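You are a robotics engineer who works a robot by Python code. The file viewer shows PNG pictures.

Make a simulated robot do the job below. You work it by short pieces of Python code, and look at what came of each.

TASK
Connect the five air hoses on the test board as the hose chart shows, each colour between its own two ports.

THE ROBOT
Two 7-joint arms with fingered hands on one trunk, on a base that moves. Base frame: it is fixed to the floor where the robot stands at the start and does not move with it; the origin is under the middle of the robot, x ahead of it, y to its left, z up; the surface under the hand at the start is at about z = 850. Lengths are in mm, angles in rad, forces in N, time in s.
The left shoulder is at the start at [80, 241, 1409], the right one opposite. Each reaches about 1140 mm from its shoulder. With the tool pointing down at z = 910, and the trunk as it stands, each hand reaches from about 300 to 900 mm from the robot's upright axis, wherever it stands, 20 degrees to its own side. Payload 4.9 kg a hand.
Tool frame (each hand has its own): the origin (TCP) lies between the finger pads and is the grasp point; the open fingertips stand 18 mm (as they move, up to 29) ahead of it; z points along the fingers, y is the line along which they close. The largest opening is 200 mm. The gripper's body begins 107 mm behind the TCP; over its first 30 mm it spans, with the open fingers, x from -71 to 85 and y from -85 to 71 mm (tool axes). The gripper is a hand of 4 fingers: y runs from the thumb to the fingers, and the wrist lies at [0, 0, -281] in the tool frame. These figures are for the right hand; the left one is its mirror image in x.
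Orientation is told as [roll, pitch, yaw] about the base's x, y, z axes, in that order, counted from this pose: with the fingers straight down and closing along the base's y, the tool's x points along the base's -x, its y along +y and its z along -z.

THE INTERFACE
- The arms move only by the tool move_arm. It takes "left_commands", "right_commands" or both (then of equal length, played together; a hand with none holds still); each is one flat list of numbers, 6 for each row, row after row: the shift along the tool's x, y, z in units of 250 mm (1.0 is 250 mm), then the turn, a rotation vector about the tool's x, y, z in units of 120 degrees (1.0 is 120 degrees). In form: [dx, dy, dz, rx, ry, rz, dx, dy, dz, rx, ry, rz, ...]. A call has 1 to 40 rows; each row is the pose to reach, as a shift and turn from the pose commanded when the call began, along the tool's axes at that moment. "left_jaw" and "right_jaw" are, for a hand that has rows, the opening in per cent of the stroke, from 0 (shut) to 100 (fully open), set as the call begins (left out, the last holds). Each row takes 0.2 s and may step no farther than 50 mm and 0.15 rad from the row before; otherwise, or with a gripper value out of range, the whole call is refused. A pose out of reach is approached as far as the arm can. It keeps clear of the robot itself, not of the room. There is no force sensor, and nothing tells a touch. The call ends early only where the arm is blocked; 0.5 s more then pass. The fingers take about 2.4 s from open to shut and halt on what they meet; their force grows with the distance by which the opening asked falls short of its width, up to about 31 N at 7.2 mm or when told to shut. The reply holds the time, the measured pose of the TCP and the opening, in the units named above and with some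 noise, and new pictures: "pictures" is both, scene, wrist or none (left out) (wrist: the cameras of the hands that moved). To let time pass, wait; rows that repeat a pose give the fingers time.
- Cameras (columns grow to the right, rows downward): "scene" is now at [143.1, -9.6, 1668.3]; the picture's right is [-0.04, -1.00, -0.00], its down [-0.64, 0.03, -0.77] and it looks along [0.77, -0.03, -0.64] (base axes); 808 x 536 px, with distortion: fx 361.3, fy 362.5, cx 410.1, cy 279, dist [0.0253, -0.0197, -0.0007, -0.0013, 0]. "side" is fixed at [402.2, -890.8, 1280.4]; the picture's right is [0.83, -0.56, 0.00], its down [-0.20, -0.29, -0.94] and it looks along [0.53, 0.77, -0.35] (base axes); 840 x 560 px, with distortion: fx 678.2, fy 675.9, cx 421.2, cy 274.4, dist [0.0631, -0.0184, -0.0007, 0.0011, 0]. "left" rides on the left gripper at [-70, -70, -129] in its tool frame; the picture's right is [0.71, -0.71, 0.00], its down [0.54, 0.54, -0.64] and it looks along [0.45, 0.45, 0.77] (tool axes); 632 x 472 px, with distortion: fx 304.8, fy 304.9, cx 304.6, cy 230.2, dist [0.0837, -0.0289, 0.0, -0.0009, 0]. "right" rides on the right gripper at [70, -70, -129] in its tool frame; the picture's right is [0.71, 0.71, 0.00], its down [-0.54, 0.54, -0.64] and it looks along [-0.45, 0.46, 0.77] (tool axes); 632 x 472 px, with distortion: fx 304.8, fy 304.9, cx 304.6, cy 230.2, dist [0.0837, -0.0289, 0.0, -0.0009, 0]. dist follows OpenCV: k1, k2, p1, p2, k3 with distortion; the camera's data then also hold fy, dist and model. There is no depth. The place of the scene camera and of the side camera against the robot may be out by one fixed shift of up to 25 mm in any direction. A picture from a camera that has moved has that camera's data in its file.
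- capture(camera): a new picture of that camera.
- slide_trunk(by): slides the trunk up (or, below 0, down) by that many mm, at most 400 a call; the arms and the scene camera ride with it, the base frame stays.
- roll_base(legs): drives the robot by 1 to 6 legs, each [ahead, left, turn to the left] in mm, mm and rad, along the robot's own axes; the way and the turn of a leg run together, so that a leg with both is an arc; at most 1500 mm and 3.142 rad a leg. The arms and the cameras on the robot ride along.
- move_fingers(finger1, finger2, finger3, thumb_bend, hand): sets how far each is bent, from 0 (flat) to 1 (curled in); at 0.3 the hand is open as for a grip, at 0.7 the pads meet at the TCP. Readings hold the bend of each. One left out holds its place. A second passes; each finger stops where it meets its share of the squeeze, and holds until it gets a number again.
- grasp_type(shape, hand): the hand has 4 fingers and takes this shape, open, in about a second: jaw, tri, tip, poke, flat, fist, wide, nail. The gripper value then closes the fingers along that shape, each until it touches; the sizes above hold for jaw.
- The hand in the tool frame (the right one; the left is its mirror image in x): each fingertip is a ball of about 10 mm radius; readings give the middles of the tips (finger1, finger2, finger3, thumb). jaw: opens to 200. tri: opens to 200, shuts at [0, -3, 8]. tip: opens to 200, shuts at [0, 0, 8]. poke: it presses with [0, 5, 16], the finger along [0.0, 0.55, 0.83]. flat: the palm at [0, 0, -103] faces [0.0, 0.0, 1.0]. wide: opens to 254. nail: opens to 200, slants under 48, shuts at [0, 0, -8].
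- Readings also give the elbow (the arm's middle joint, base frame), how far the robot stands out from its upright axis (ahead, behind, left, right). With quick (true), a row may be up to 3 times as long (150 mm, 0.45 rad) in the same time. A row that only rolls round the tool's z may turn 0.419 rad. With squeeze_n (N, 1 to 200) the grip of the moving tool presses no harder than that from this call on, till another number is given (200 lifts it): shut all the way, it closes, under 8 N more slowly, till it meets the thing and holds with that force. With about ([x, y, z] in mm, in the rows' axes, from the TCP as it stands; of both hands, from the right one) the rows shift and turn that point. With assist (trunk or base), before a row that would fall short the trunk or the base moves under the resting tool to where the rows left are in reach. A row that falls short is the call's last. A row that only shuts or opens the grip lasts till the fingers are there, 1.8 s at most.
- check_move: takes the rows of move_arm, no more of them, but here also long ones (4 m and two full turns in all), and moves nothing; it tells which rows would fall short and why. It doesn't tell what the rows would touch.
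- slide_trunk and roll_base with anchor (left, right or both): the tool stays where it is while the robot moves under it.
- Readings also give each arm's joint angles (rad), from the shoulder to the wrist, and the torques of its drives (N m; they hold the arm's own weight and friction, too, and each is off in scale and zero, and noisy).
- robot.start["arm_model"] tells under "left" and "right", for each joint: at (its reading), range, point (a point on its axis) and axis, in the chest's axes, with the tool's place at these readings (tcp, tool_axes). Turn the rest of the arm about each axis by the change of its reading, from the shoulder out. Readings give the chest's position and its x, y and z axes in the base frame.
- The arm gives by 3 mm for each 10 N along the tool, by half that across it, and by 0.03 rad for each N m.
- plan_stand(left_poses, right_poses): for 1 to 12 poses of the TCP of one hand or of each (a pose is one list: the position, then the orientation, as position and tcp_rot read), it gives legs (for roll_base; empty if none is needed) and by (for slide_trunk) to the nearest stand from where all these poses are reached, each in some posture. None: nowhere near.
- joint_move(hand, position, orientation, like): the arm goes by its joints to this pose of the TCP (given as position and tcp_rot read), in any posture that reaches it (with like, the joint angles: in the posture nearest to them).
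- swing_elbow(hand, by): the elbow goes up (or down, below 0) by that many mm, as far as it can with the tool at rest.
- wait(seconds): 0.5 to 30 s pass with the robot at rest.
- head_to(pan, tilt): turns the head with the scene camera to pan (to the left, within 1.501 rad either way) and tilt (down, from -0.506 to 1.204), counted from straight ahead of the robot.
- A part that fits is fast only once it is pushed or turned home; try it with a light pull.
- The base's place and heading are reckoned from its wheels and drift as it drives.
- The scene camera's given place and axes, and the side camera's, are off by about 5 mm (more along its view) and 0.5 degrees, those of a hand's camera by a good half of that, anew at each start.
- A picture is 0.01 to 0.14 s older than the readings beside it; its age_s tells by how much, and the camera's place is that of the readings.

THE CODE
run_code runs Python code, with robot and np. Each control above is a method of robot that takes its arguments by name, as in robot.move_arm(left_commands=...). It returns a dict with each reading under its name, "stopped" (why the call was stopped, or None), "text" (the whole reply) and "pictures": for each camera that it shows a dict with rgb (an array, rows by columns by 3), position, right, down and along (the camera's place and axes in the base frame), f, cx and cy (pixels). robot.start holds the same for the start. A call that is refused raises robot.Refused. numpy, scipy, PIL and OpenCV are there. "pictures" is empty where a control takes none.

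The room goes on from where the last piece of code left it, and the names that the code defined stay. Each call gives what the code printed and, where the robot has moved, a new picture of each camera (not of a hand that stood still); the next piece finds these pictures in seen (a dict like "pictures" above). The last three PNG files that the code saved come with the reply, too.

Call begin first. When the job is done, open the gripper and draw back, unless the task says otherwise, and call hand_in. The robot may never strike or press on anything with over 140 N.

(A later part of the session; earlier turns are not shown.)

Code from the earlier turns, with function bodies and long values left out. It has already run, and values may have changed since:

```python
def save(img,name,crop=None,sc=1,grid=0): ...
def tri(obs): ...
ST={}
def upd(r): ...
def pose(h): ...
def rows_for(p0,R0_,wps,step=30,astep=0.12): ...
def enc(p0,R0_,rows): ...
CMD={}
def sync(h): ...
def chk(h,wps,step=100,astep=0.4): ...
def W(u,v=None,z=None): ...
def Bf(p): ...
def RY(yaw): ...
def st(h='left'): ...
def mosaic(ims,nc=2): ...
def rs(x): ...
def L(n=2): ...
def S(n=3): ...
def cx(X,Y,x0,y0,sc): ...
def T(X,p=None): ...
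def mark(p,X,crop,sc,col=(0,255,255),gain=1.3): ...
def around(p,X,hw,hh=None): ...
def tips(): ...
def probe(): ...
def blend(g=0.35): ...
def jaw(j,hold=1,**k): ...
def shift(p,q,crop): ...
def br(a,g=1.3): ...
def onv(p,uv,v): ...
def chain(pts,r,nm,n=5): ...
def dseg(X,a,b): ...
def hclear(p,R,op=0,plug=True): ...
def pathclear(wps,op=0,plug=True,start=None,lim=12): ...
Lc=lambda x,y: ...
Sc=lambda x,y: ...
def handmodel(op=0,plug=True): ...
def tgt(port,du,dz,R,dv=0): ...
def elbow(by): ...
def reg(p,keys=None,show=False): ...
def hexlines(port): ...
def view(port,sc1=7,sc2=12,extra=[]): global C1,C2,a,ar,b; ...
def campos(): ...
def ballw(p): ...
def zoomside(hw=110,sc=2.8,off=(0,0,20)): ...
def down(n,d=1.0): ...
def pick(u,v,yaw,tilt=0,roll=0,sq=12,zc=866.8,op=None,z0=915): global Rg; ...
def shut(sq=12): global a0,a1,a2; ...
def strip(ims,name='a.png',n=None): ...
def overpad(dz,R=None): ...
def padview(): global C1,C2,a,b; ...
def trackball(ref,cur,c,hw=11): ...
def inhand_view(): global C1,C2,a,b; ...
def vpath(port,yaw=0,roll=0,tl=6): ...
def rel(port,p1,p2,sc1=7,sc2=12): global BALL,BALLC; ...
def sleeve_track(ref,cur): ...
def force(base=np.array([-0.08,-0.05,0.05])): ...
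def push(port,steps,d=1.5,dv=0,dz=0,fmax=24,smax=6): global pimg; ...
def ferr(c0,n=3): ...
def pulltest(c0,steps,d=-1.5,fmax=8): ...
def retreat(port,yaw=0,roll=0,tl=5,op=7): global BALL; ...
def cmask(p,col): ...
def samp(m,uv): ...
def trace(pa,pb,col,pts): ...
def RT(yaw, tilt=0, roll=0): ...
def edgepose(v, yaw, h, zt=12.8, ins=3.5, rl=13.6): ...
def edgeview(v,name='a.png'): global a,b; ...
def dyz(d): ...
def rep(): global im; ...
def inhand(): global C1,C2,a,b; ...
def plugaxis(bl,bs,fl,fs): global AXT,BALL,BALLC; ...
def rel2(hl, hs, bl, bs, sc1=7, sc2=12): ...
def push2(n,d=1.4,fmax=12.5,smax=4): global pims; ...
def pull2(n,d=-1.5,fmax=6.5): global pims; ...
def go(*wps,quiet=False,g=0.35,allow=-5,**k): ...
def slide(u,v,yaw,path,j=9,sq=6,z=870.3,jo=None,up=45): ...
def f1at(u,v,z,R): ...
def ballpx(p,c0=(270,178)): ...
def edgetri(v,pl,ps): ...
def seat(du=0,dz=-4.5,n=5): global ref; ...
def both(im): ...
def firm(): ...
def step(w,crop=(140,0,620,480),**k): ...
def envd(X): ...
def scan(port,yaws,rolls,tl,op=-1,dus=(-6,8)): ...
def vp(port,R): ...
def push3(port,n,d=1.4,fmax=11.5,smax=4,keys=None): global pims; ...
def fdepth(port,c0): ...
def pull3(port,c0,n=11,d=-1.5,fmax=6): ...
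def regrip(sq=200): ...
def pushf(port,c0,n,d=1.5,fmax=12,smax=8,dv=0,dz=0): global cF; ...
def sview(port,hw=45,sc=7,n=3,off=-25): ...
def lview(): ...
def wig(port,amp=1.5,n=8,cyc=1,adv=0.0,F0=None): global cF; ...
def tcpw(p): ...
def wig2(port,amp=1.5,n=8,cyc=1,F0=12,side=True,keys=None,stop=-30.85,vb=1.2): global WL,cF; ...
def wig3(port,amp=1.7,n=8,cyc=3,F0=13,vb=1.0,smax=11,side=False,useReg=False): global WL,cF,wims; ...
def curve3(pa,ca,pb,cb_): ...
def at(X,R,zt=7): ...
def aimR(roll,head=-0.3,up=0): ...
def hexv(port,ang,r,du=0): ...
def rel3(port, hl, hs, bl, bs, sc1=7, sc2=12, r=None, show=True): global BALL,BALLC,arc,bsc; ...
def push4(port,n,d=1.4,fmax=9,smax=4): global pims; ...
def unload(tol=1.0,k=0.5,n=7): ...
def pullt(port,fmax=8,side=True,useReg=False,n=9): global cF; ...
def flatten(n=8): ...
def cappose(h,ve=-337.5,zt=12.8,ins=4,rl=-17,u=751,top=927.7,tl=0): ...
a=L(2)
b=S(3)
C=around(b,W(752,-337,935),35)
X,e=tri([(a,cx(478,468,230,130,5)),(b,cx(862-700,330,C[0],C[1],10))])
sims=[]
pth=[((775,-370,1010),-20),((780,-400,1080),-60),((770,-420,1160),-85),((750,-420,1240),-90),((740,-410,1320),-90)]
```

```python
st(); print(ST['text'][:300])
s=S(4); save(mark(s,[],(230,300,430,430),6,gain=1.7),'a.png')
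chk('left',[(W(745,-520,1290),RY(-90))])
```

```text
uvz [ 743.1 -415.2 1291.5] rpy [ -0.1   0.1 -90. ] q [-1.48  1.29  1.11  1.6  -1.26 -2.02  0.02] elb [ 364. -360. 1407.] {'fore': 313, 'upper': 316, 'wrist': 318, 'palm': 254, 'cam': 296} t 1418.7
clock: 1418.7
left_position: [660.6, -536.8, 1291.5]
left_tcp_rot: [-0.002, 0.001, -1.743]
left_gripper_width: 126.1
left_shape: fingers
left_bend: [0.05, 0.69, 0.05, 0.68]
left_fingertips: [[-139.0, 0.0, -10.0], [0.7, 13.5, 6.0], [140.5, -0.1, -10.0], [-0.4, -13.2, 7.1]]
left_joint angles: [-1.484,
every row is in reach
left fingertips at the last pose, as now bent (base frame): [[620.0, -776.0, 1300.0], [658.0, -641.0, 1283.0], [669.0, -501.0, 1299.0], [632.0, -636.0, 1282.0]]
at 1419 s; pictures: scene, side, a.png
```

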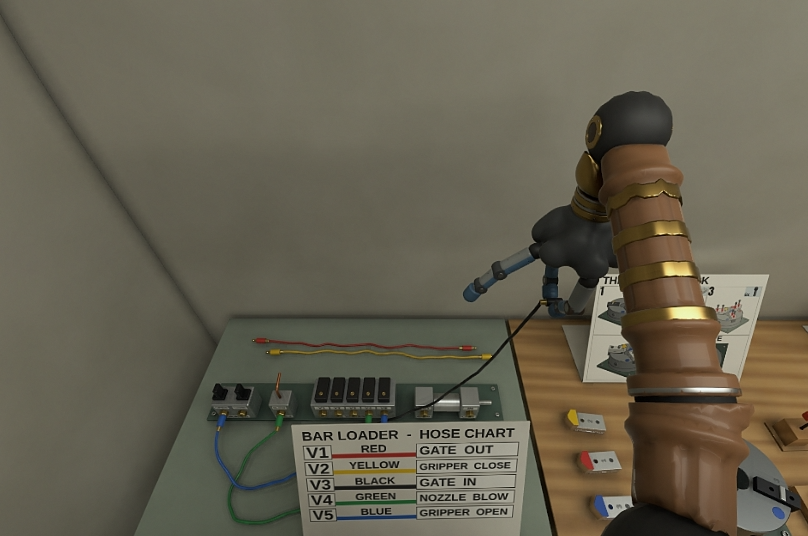

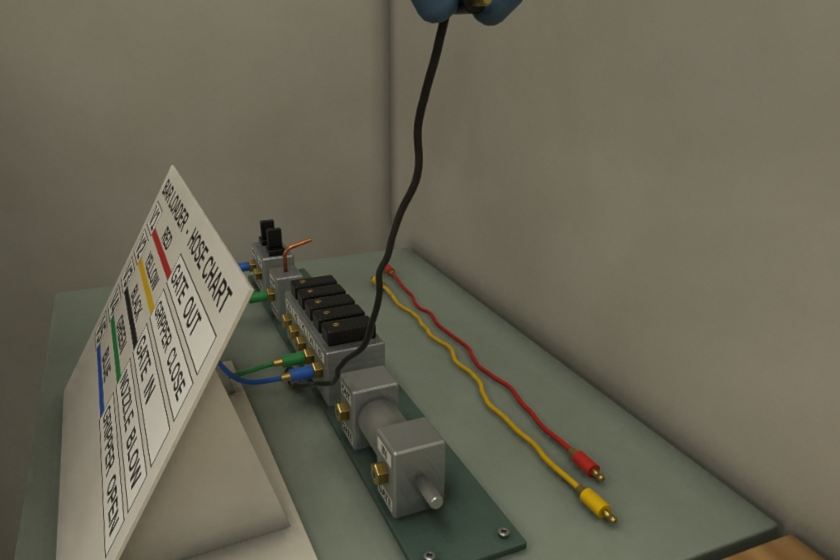

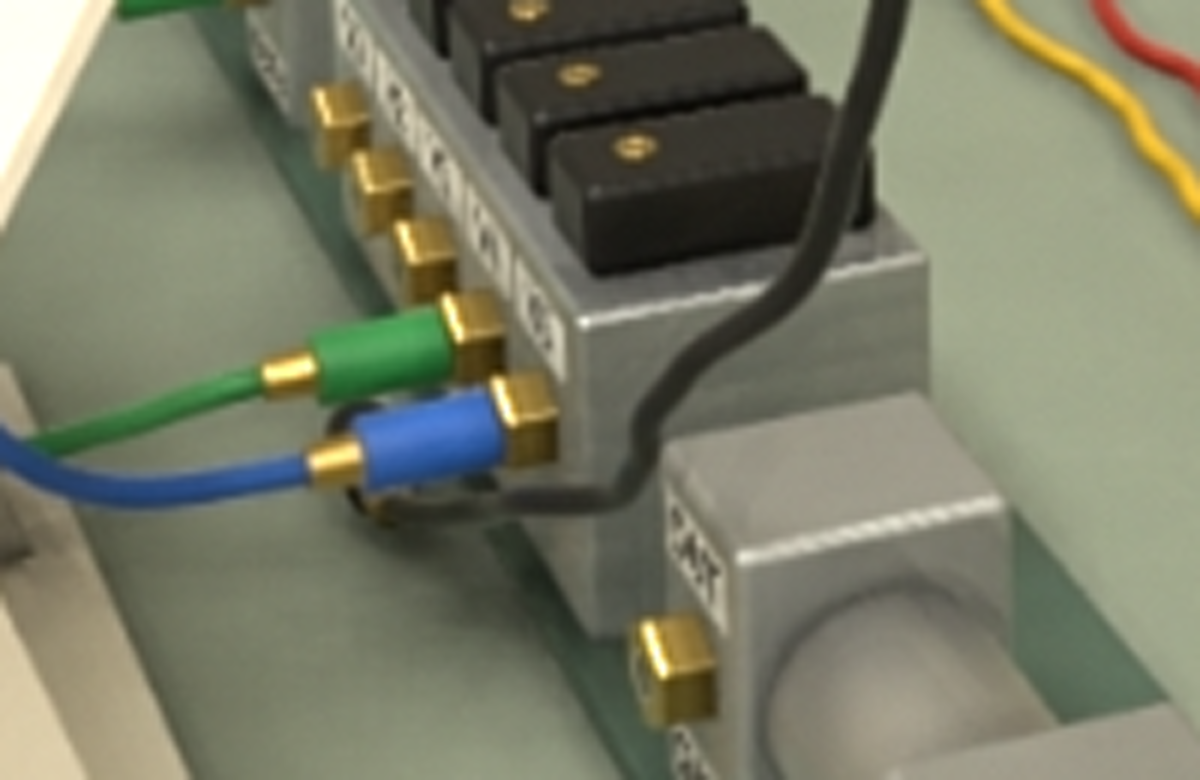

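```python
sims=[]
for w in [((740,-470,1288),-90),((735,-530,1285),-90)]: step(w,crop=(230,260,530,510),step=8)
upd(robot.slide_trunk(by=40)); sync('left'); st(); sims.append(br(S(1)['rgb'][260:510,230:530],1.4))
save(mosaic(sims,3),'b.png',sc=1.8)
```

```text
(array([ 2.41, -3.33]), array([-0.21, -4.48])) [ 0.5 -0.   0. ] {'fore': 314, 'upper': 315, 'wrist': 322, 'palm': 258, 'cam': 312} [ 364. -360. 1407.]
(array([ 2.13, -3.53]), array([-0.46, -4.34])) [-0.3 -0.3 -0. ] {'fore': 313, 'upper': 309, 'wrist': 336, 'palm': 274, 'cam': 340} [ 382. -359. 1411.]
uvz [ 735.7 -529.1 1324.8] rpy [  0.3  -0.2 -90. ] q [-1.44  1.29  1.    1.28 -1.09 -2.    0.34] elb [ 383. -360. 1450.] {'fore': 348, 'upper': 340, 'wrist': 371, 'palm': 308, 'cam': 373} t 1423.6
at 1424 s; pictures: scene, right, left, side, b.png
```

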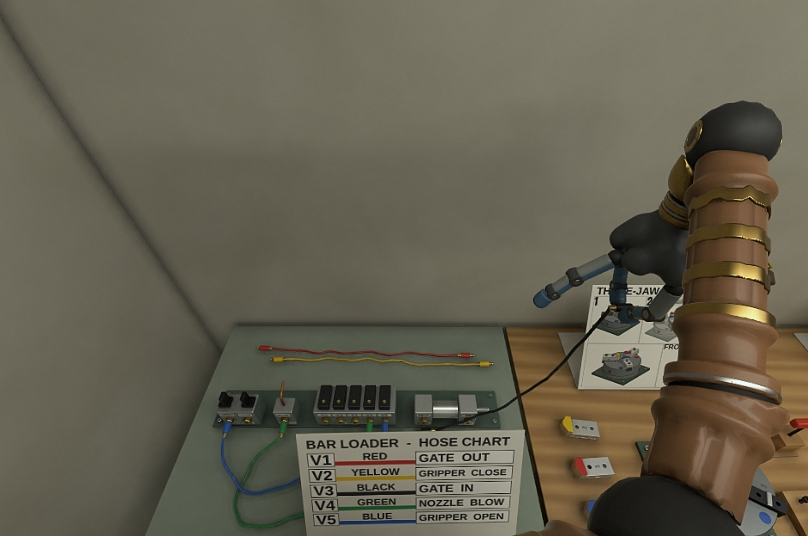

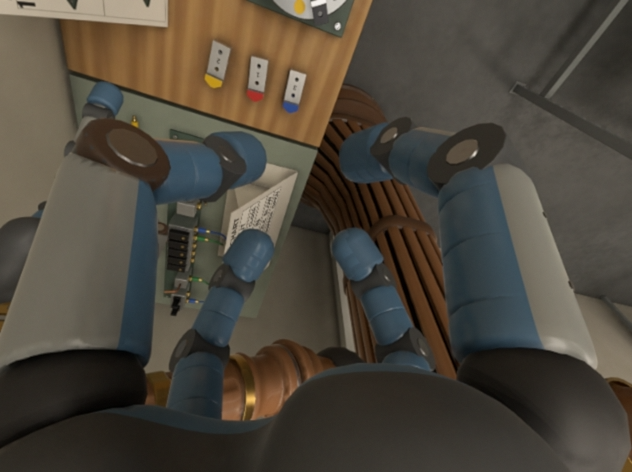

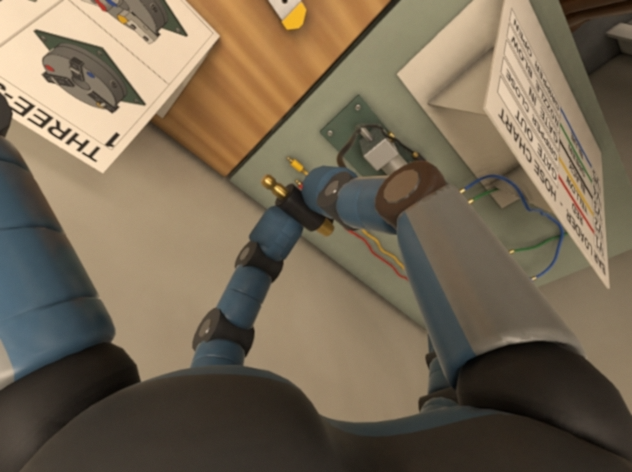

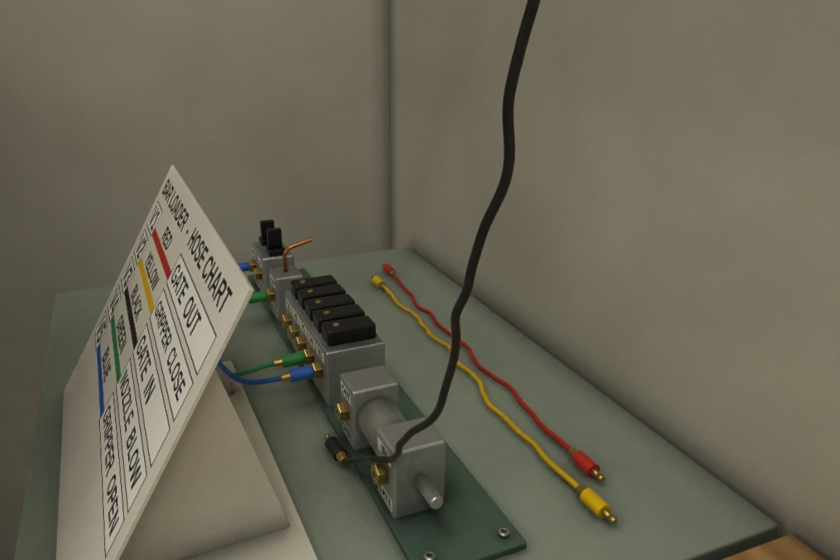

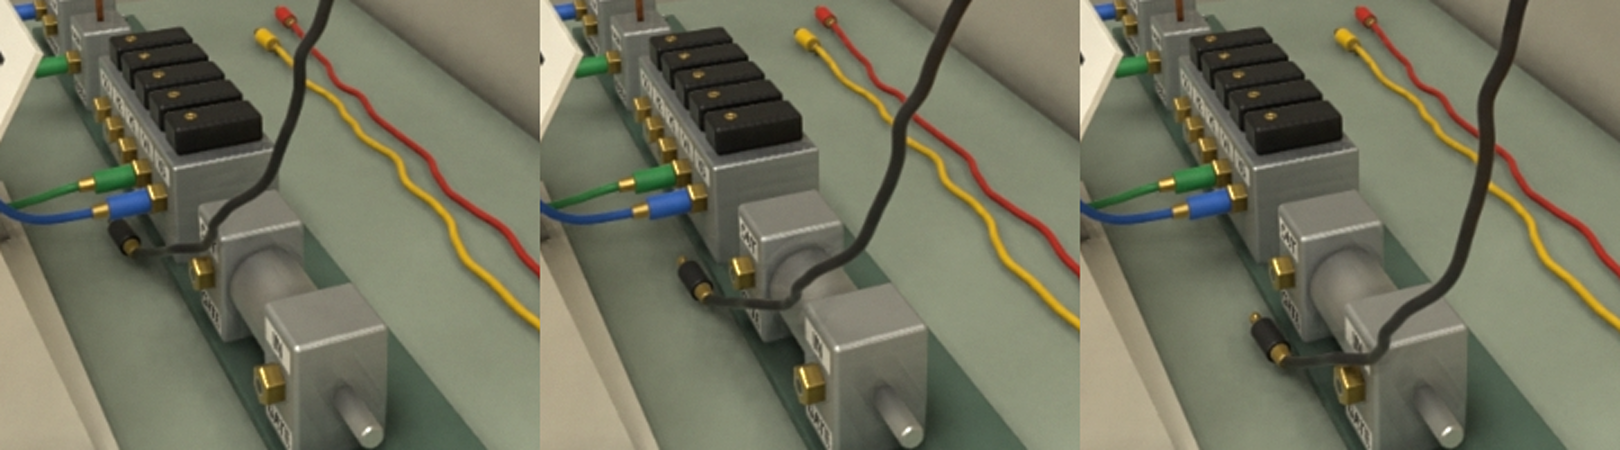

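```python
elbow(110); sims=[]
pth=[((725,-450,1375),-90),((715,-370,1420),-90),((705,-300,1450),-90)]
chk('left',[(W(p),RY(y)) for p,y in pth])
for w in pth: step(w,crop=(230,160,580,560),step=10)
save(mosaic(sims,3),'b.png',sc=1.5); st()
```

```text
uvz [ 735.5 -528.1 1325.1] rpy [  0.3  -0.2 -90. ] q [-1.44  1.29  1.    1.28 -1.09 -2.    0.34] elb [ 383. -360. 1450.] {'fore': 347, 'upper': 339, 'wrist': 371, 'palm': 309, 'cam': 373} t 1424.1
left hand would fall short: row 1, 2, 3 (row 1: the arm would meet the other arm; short by 76.0 mm and 0.0 rad; another posture of the arm reaches the last pose; with assist the robot looks for a place from which the rows are in reach)
left fingertips at the last pose, as now bent (base frame): [[619.0, -556.0, 1460.0], [657.0, -420.0, 1443.0], [668.0, -280.0, 1460.0], [631.0, -415.0, 1443.0]]
!! short 77.3 0.007  -0.12, -0.2]
right_elbow: [55.6, -870.2, 1629.3]
left joints allow a turn about the tool's z of: [3.316, 0.0]
trunk travel left (down, up): [-571.0, 269.0]
robot x, y, heading: [174.6, -206.5, -0.17]
stands out: [594.0, 300.0, 321.0, 766.0]
chest position: [177.7, -214.9, 1554.9]
chest axes: [[0.986, -0.167, -0.0024], [0.167, 0.9859, 0.0047], [0.0016, -0.005, 1.0]]
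head pan, tilt: [-0.002, 0.799]
Traceback (most recent call last):
  File "code222", line 4, in <module>
    for w in pth: step(w,crop=(230,160,580,560),step=10)
                  ~~~~^^^^^^^^^^^^^^^^^^^^^^^^^^^^^^^^^^
  File "code133", line 4, in step
    go(w,quiet=True,**{**dict(step=18,astep=0.08),**k}); s=S(1); l=L(1); sims.append(br(s['rgb'][crop[1]:crop[3],crop[0]:crop[2]],1.4)); print(both(l),force(),clear(),Bf(ST['left_elbow']).round())
    ~~^^^^^^^^^^^^^^^^^^^^^^^^^^^^^^^^^^^^^^^^^^^^^^^^^
  File "code122", line 12, in go
    must(mv('left',w,**k)); blend(g)
    ~~~~^^^^^^^^^^^^^^^^^^
  File "code14", line 4, in must
    if not ok: raise Halt('move fell short')
               ^^^^^^^^^^^^^^^^^^^^^^^^^^^^^
Halt: move fell short
at 1425 s; pictures: scene, left, side
```

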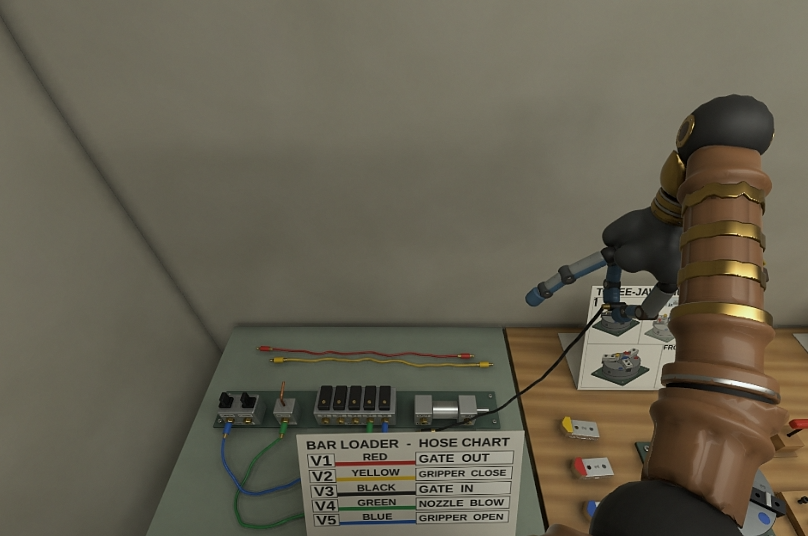

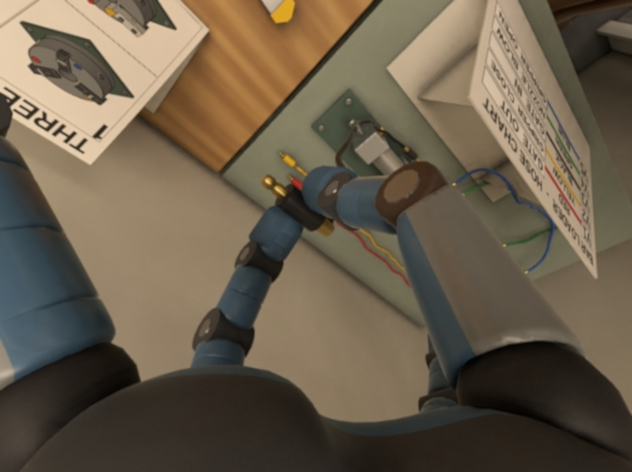

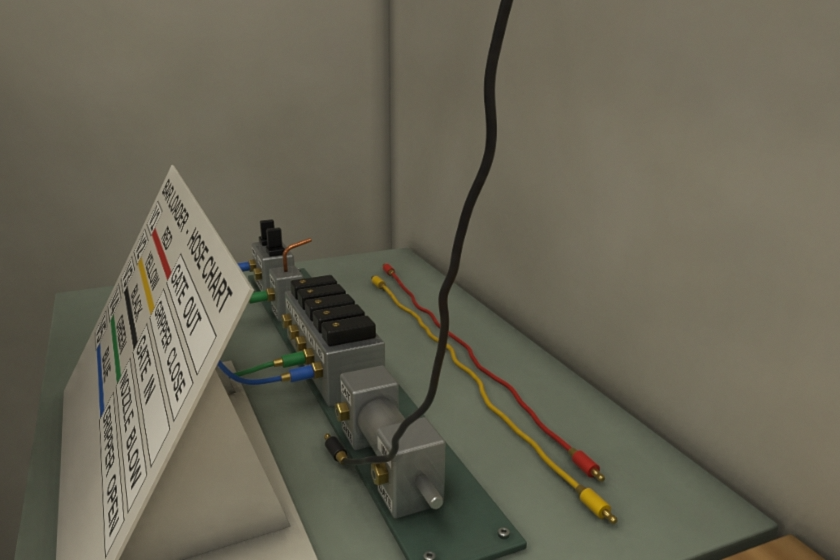

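```python
def trunk(by):
    c=CMD['left']; p0_=pose('left')[0]; r=upd(robot.slide_trunk(by=by)); CMD['left']=(c[0]+[0,0,by],c[1]); blend(0.6); print('trunk',by,Bf(pose('left')[0]).round(1),r['stopped'])
def snapS(crop=(230,160,580,560)): sims.append(br(S(1)['rgb'][crop[1]:crop[3],crop[0]:crop[2]],1.4))
sims=[]
for (u_,v_),by in (((728,-440),45),((718,-360),45),((708,-290),45)):
    z_=Bf(CMD['left'][0])[2]-4
    go(((u_,v_,z_),-90),step=10,quiet=True); trunk(by); snapS(); print(both(L(1)))
save(mosaic(sims,3),'b.png',sc=1.5); st()
```

```text
!! short 72.6 0.006 -0.12, -0.29]
right_elbow: [55.6, -870.2, 1629.3]
left joints allow a turn about the tool's z of: [3.316, 0.0]
trunk travel left (down, up): [-571.0, 269.0]
robot x, y, heading: [174.6, -206.5, -0.17]
stands out: [594.0, 300.0, 322.0, 765.0]
chest position: [177.1, -214.0, 1554.3]
chest axes: [[0.986, -0.167, -0.002], [0.167, 0.9859, 0.0043], [0.0012, -0.0046, 1.0]]
head pan, tilt: [-0.002, 0.799]
Traceback (most recent call last):
  File "code223", line 7, in <module>
    go(((u_,v_,z_),-90),step=10,quiet=True); trunk(by); snapS(); print(both(L(1)))
    ~~^^^^^^^^^^^^^^^^^^^^^^^^^^^^^^^^^^^^^
  File "code122", line 12, in go
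    must(mv('left',w,**k)); blend(g)
    ~~~~^^^^^^^^^^^^^^^^^^
  File "code14", line 4, in must
    if not ok: raise Halt('move fell short')
               ^^^^^^^^^^^^^^^^^^^^^^^^^^^^^
Halt: move fell short
at 1426 s; pictures: scene, side
```

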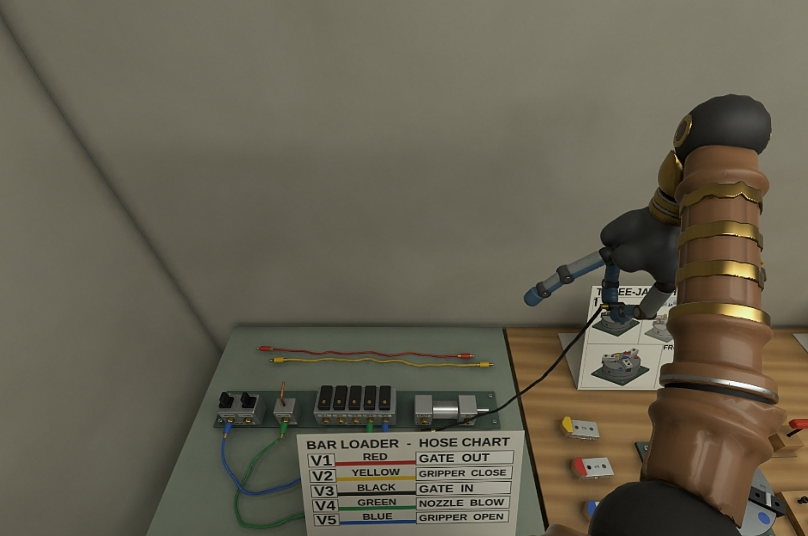

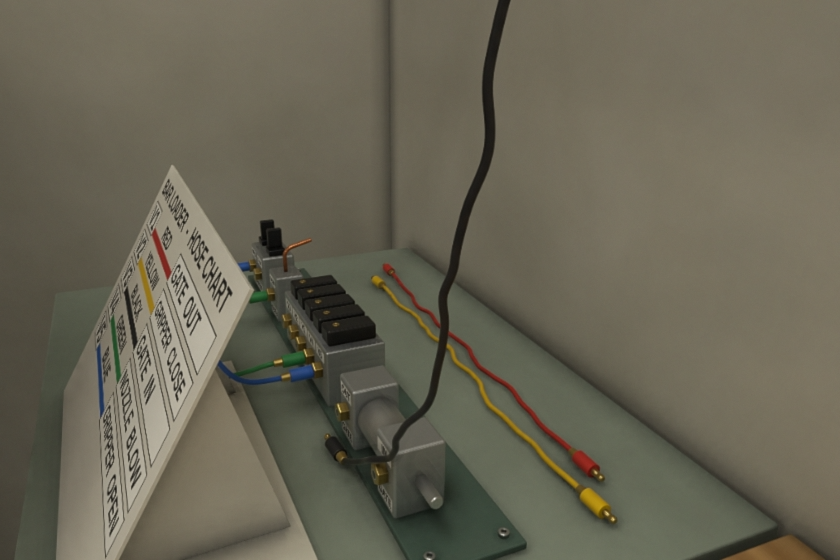

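```python
st(); c=Bf(CMD['left'][0]); print(c)
def ok(wps):
    p0,Ra=CMD['left']; w=[(W(x[0]),RY(x[1]) if np.isscalar(x[1]) else x[1]) for x in wps]
    t=robot.check_move(left_commands=enc(p0,Ra,rows_for(p0,Ra,w,60,0.3)))['text'].split('\n')[0]; print([np.round(x[0]).tolist() for x in wps],t[:170]); return t.startswith('every')
for d in ([0,0,-30],[0,60,-30],[0,60,-60],[30,60,-20],[0,150,-60],[-20,230,-80]): ok([(c+[0,0,d[2]],-90),(c+d,-90)])
```

```text
uvz [ 732.  -512.3 1333.9] rpy [ -0.3   0.2 -90. ] q [-1.44  1.29  1.    1.33 -1.11 -2.03  0.3 ] elb [ 376. -363. 1453.] {'fore': 352, 'upper': 343, 'wrist': 376, 'palm': 312, 'cam': 374} t 1425.6
[ 731.976 -512.28  1333.9  ]
[[732.0, -512.0, 1304.0], [732.0, -512.0, 1304.0]] every row is in reach
[[732.0, -512.0, 1304.0], [732.0, -452.0, 1304.0]] every row is in reach
[[732.0, -512.0, 1274.0], [732.0, -452.0, 1274.0]] every row is in reach
[[732.0, -512.0, 1314.0], [762.0, -452.0, 1314.0]] every row is in reach
[[732.0, -512.0, 1274.0], [732.0, -362.0, 1274.0]] every row is in reach
[[732.0, -512.0, 1254.0], [712.0, -282.0, 1254.0]] every row is in reach
at 1426 s; pictures: scene, side
```

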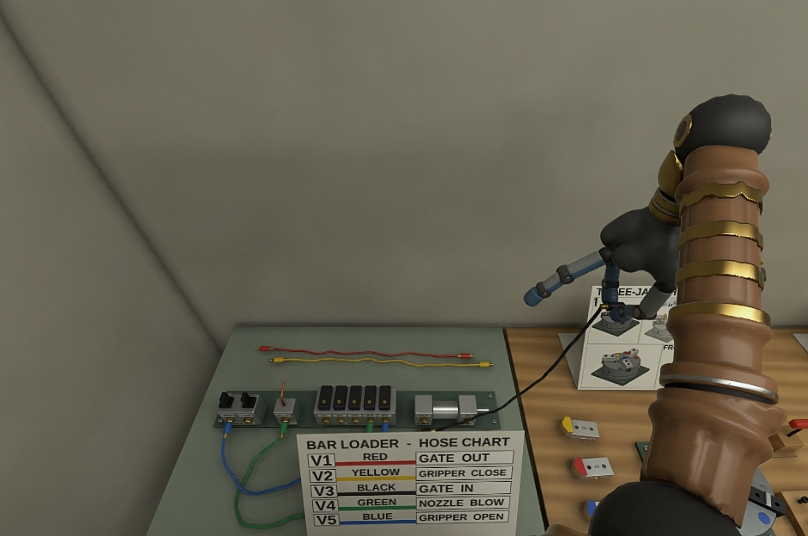

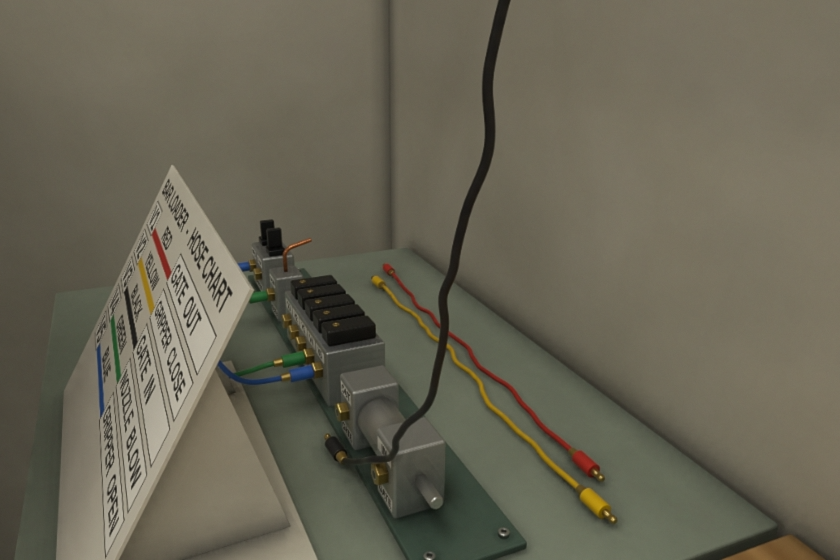

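```python
sims=[]
go(((732,-512,1294),-90),step=10,quiet=True); trunk(40)
for (u_,v_),dz_,by in (((728,-440),-10,50),((718,-360),-10,50),((708,-285),-5,40)):
    z_=Bf(CMD['left'][0])[2]+dz_
    if not ok([((u_,v_,z_),-90)]): break
    go(((u_,v_,z_),-90),step=10,quiet=True); trunk(by); snapS(); print(both(L(1)))
save(mosaic(sims,3),'b.png',sc=1.5); st()
```

```text
trunk 40 [ 734.1 -513.1 1333. ] None
[[728.0, -440.0, 1323.0]] every row is in reach
trunk 50 [ 728.8 -440.4 1374.8] None
(array([ 2.24, -3.36]), array([-0.26, -4.65]))
[[718.0, -360.0, 1364.0]] every row is in reach
trunk 50 [ 717.5 -358.8 1414.1] None
(array([ 2.21, -3.56]), array([-0.62, -4.49]))
[[708.0, -285.0, 1409.0]] every row is in reach
trunk 40 [ 709.6 -286.7 1449.2] None
(array([ 2.  , -4.09]), array([-0.39, -4.42]))
uvz [ 709.6 -286.7 1449.2] rpy [  0.2  -0.1 -90. ] q [-1.6   1.26  1.34  1.98 -1.36 -1.89 -0.31] elb [ 319. -363. 1608.] {'fore': 505, 'upper': 506, 'wrist': 462, 'palm': 396, 'cam': 435} t 1439.0
at 1439 s; pictures: scene, right, left, side, b.png
```

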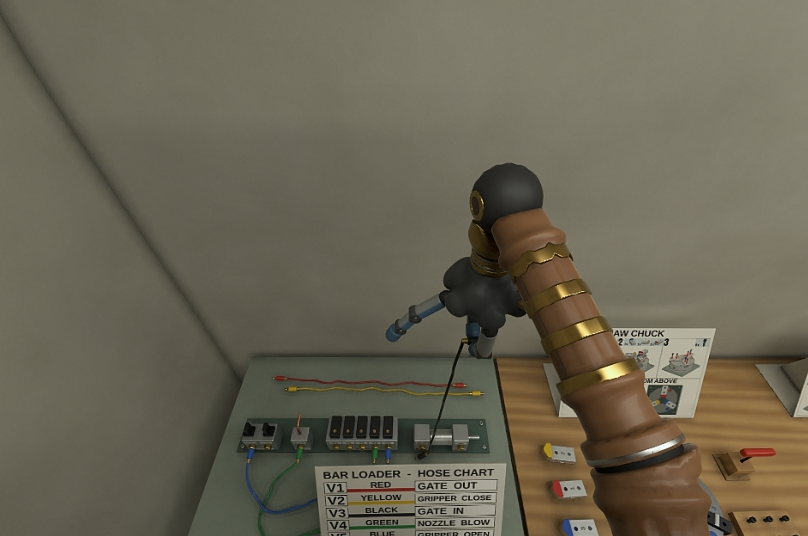

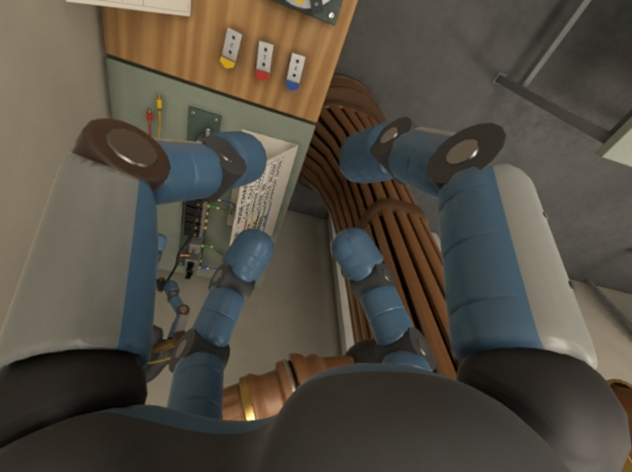

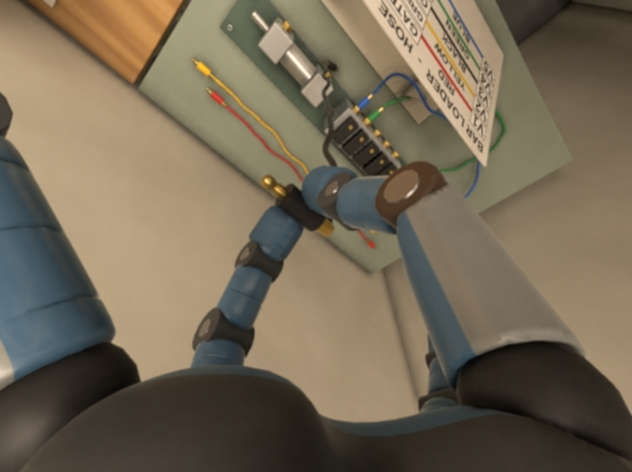

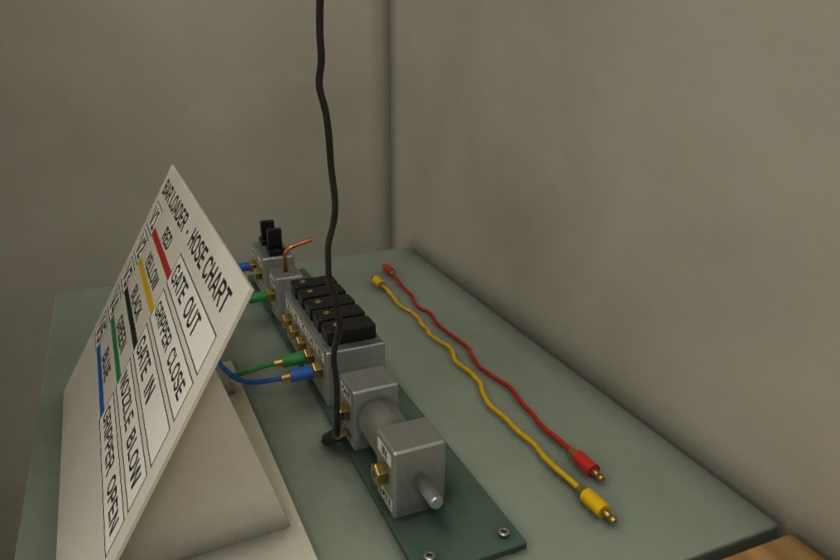

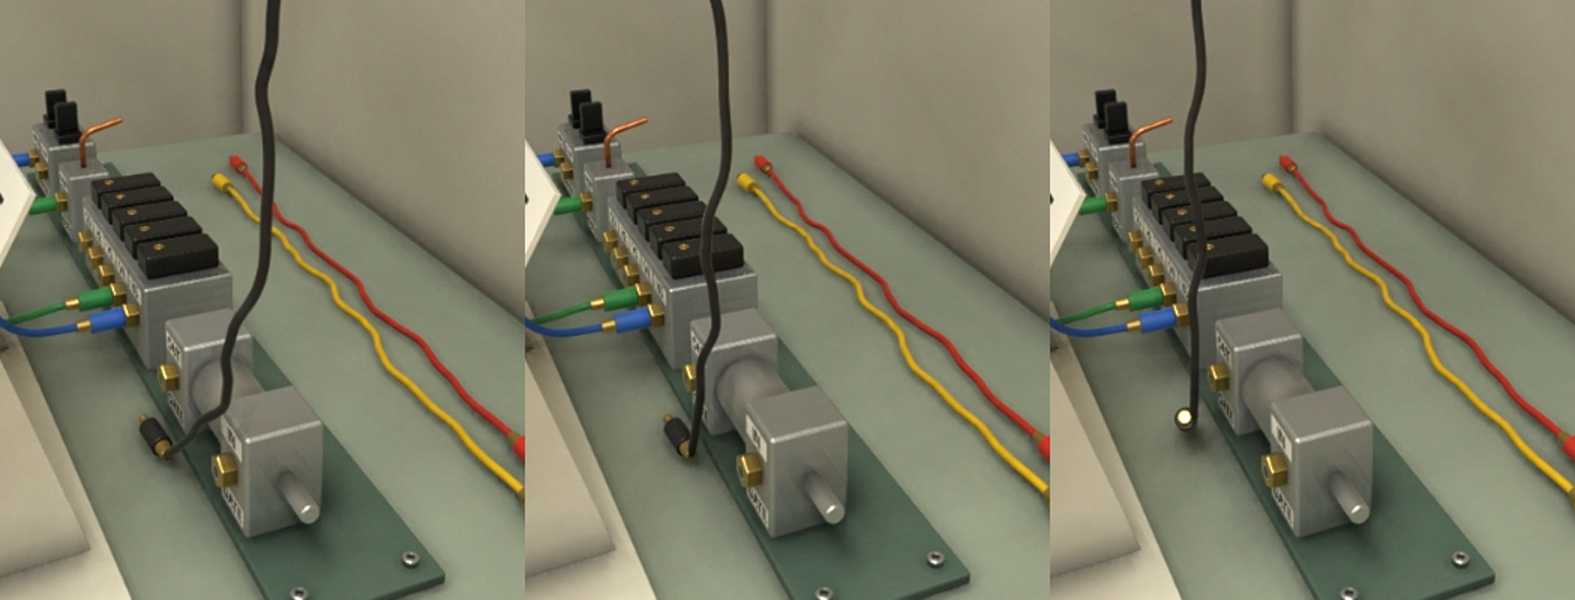

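```python
sims=[]
trunk(40); snapS(); trunk(42); snapS()
z_=Bf(CMD['left'][0])[2]
if ok([((712,-290,z_+15),-90)]): go(((712,-290,z_+15),-90),step=5,quiet=True)
for i in range(4): upd(robot.wait(seconds=1.3)); snapS()
print(both(L(1))); st()
save(mosaic(sims,3),'b.png',sc=1.3)
```

```text
trunk 40 [ 708.2 -285.8 1488.8] None
trunk 42 [ 708.6 -285.8 1530.4] None
[[712.0, -290.0, 1546.0]] every row is in reach
(array([ 2.53, -4.22]), array([-0.58, -4.5 ]))
uvz [ 710.7 -289.5 1544.9] rpy [ -0.5   0.1 -90. ] q [-1.57  1.26  1.3   1.96 -1.37 -1.94 -0.31] elb [ 328. -366. 1689.] {'fore': 585, 'upper': 575, 'wrist': 559, 'palm': 493, 'cam': 534} t 1451.9
at 1452 s; pictures: scene, right, left, side, b.png
```

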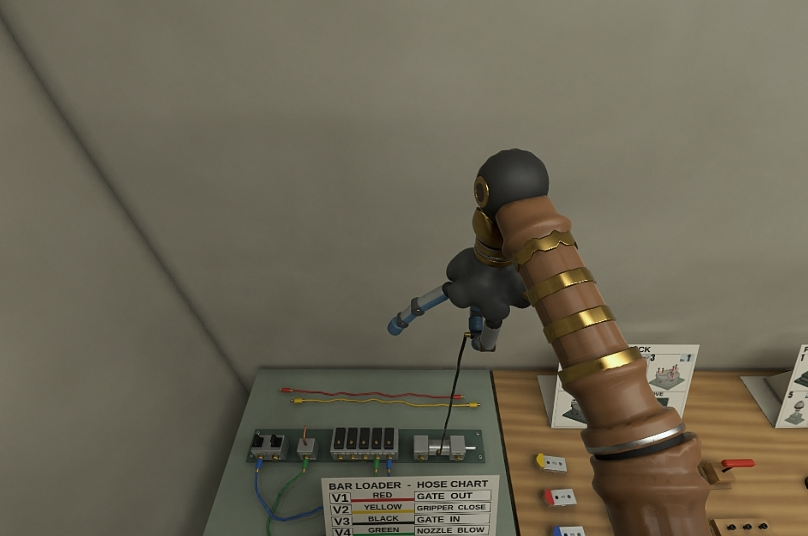

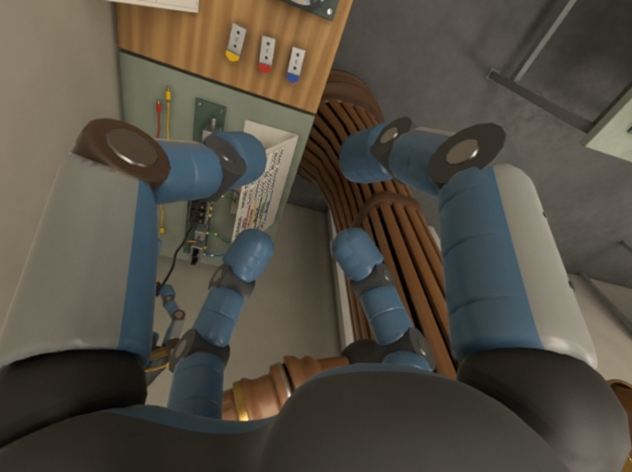

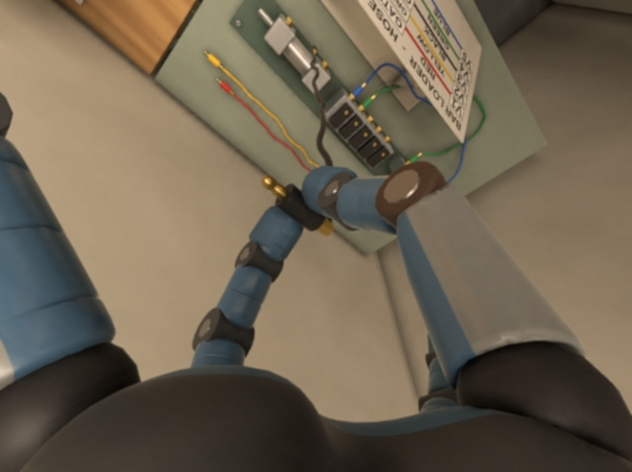

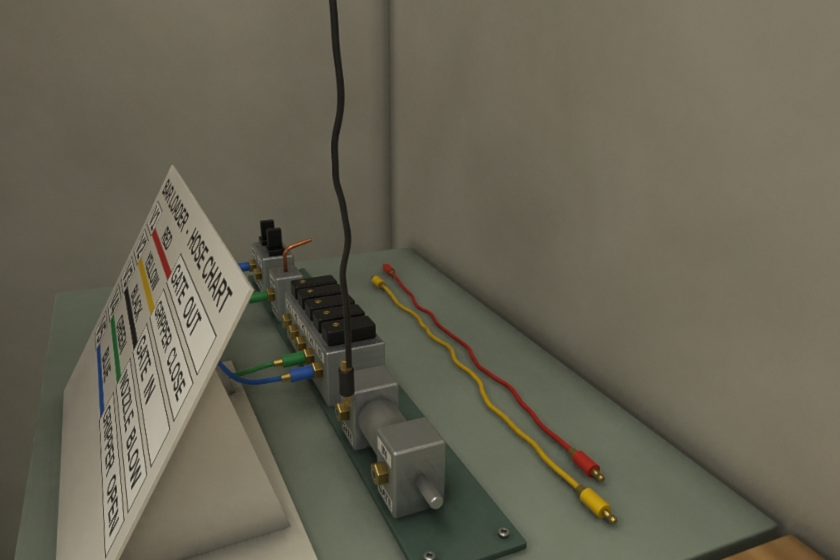

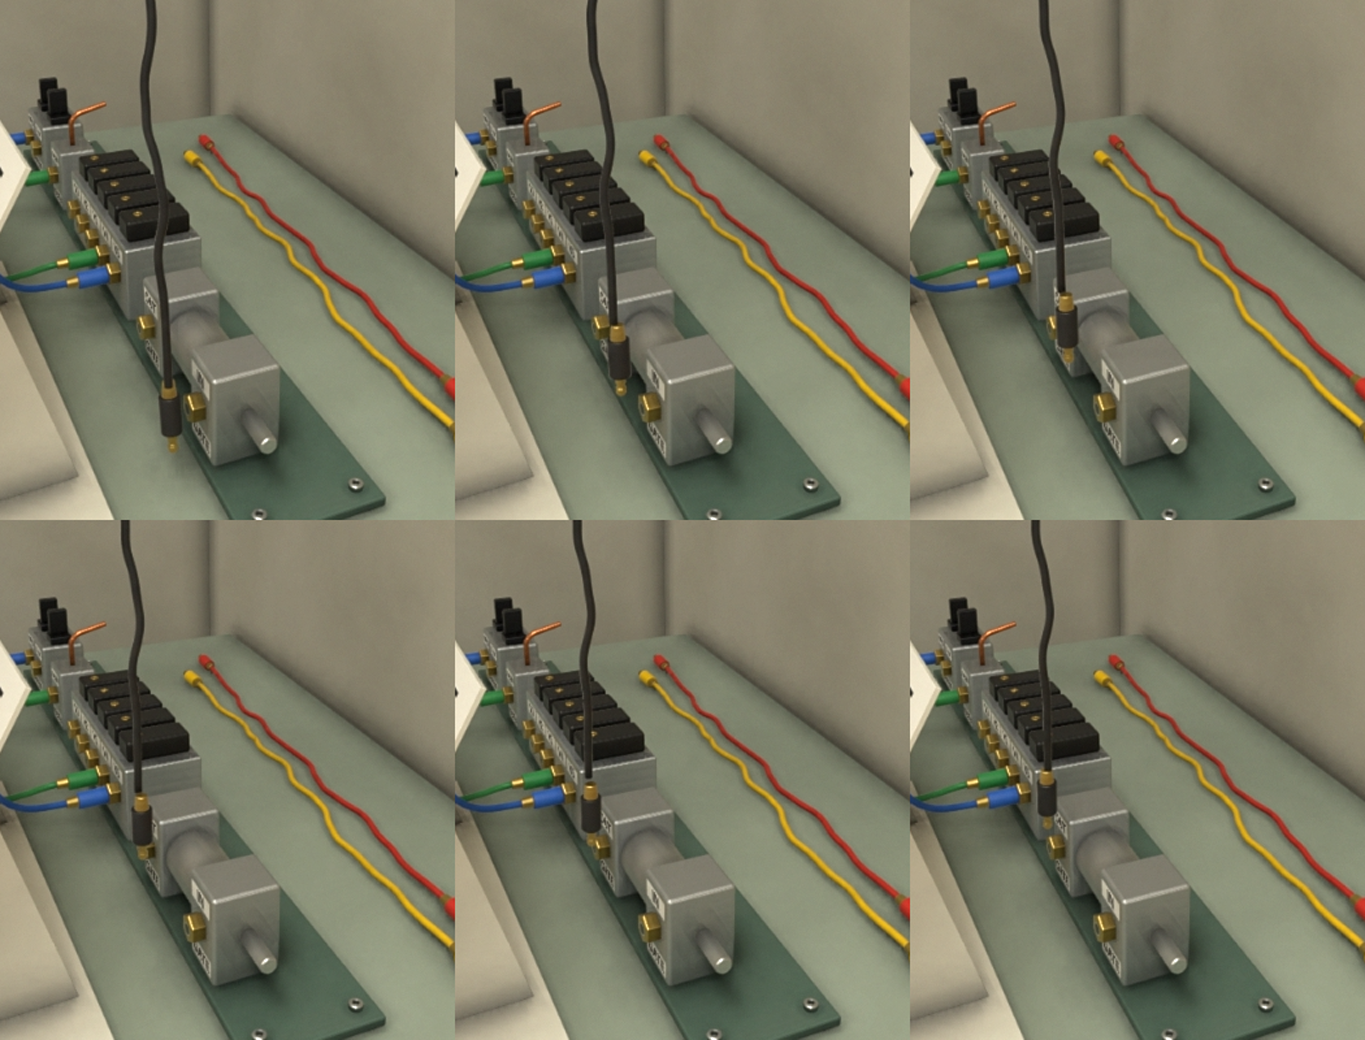

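```python
s=S(1); print(Bf(onv(s,(346,403),-265)).round(), Bf(onv(s,(346,403),-245)).round())
for z_ in (1565,1580): ok([((730,-290,z_),-90),((790,-285,z_),-90),((868,-280,z_),-90)])
ok([((730,-290,1560),-90),((790,-285,1560),-90),((868,-280,1560),-90),((868,-100,1510),-90)])
```

```text
[ 710. -265.  941.] [ 716. -245.  928.]
[[730, -290, 1565], [790, -285, 1565], [868, -280, 1565]] every row is in reach
[[730, -290, 1580], [790, -285, 1580], [868, -280, 1580]] every row is in reach
[[730, -290, 1560], [790, -285, 1560], [868, -280, 1560], [868, -100, 1510]] every row is in reach
at 1456 s; pictures: scene, side
```

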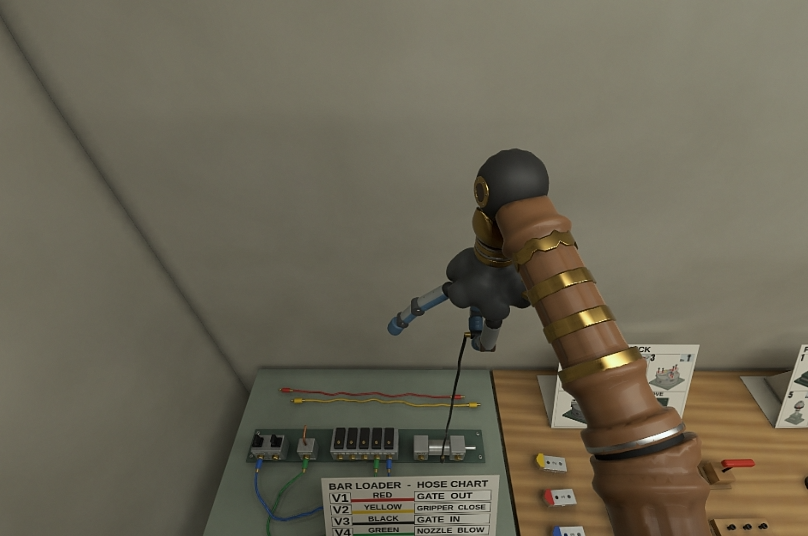

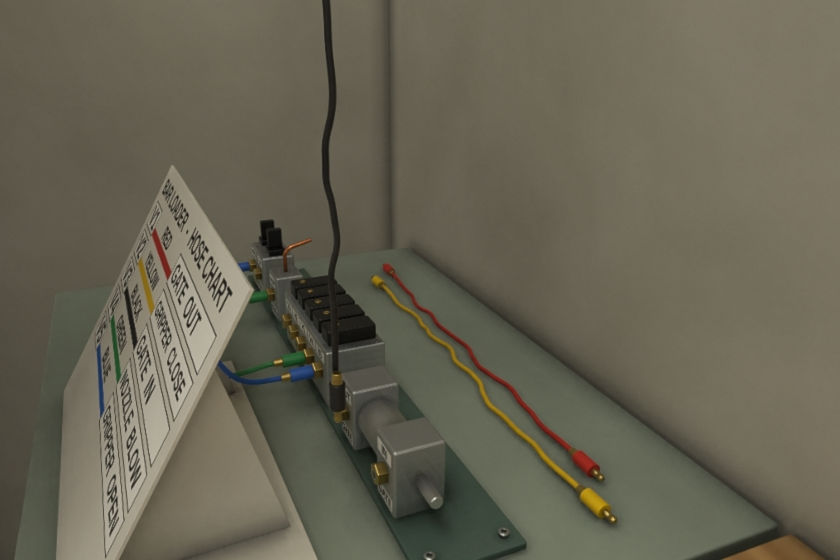

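```python
sims=[]
for w in [((728,-290,1570),-90),((868,-283,1570),-90),((868,-200,1530),-90),((868,-90,1500),-90)]:
    go(w,step=6,quiet=True); snapS((280,160,580,480))
upd(robot.wait(seconds=20)); 
for i in range(4): upd(robot.wait(seconds=0.5)); snapS((280,160,580,480))
print(both(L(1))); st(); save(mosaic(sims,4),'b.png',sc=1.3)
l=L(1); s=S(1); save(np.hstack([mark(l,[],(270,60,390,180),6),mark(s,[],(360,260,480,380),6,gain=1.6)]),'a.png')
```

```text
(array([ 2.26, -4.18]), array([-1.36, -4.32]))
uvz [ 867.7  -90.  1500.7] rpy [  0.    0.1 -90. ] q [-1.12  1.35  1.46  1.81 -1.37 -1.72 -0.67] elb [ 516. -309. 1727.] {'fore': 566, 'upper': 551, 'wrist': 560, 'palm': 496, 'cam': 517} t 1496.9
at 1497 s; pictures: scene, left, side, b.png, a.png
```

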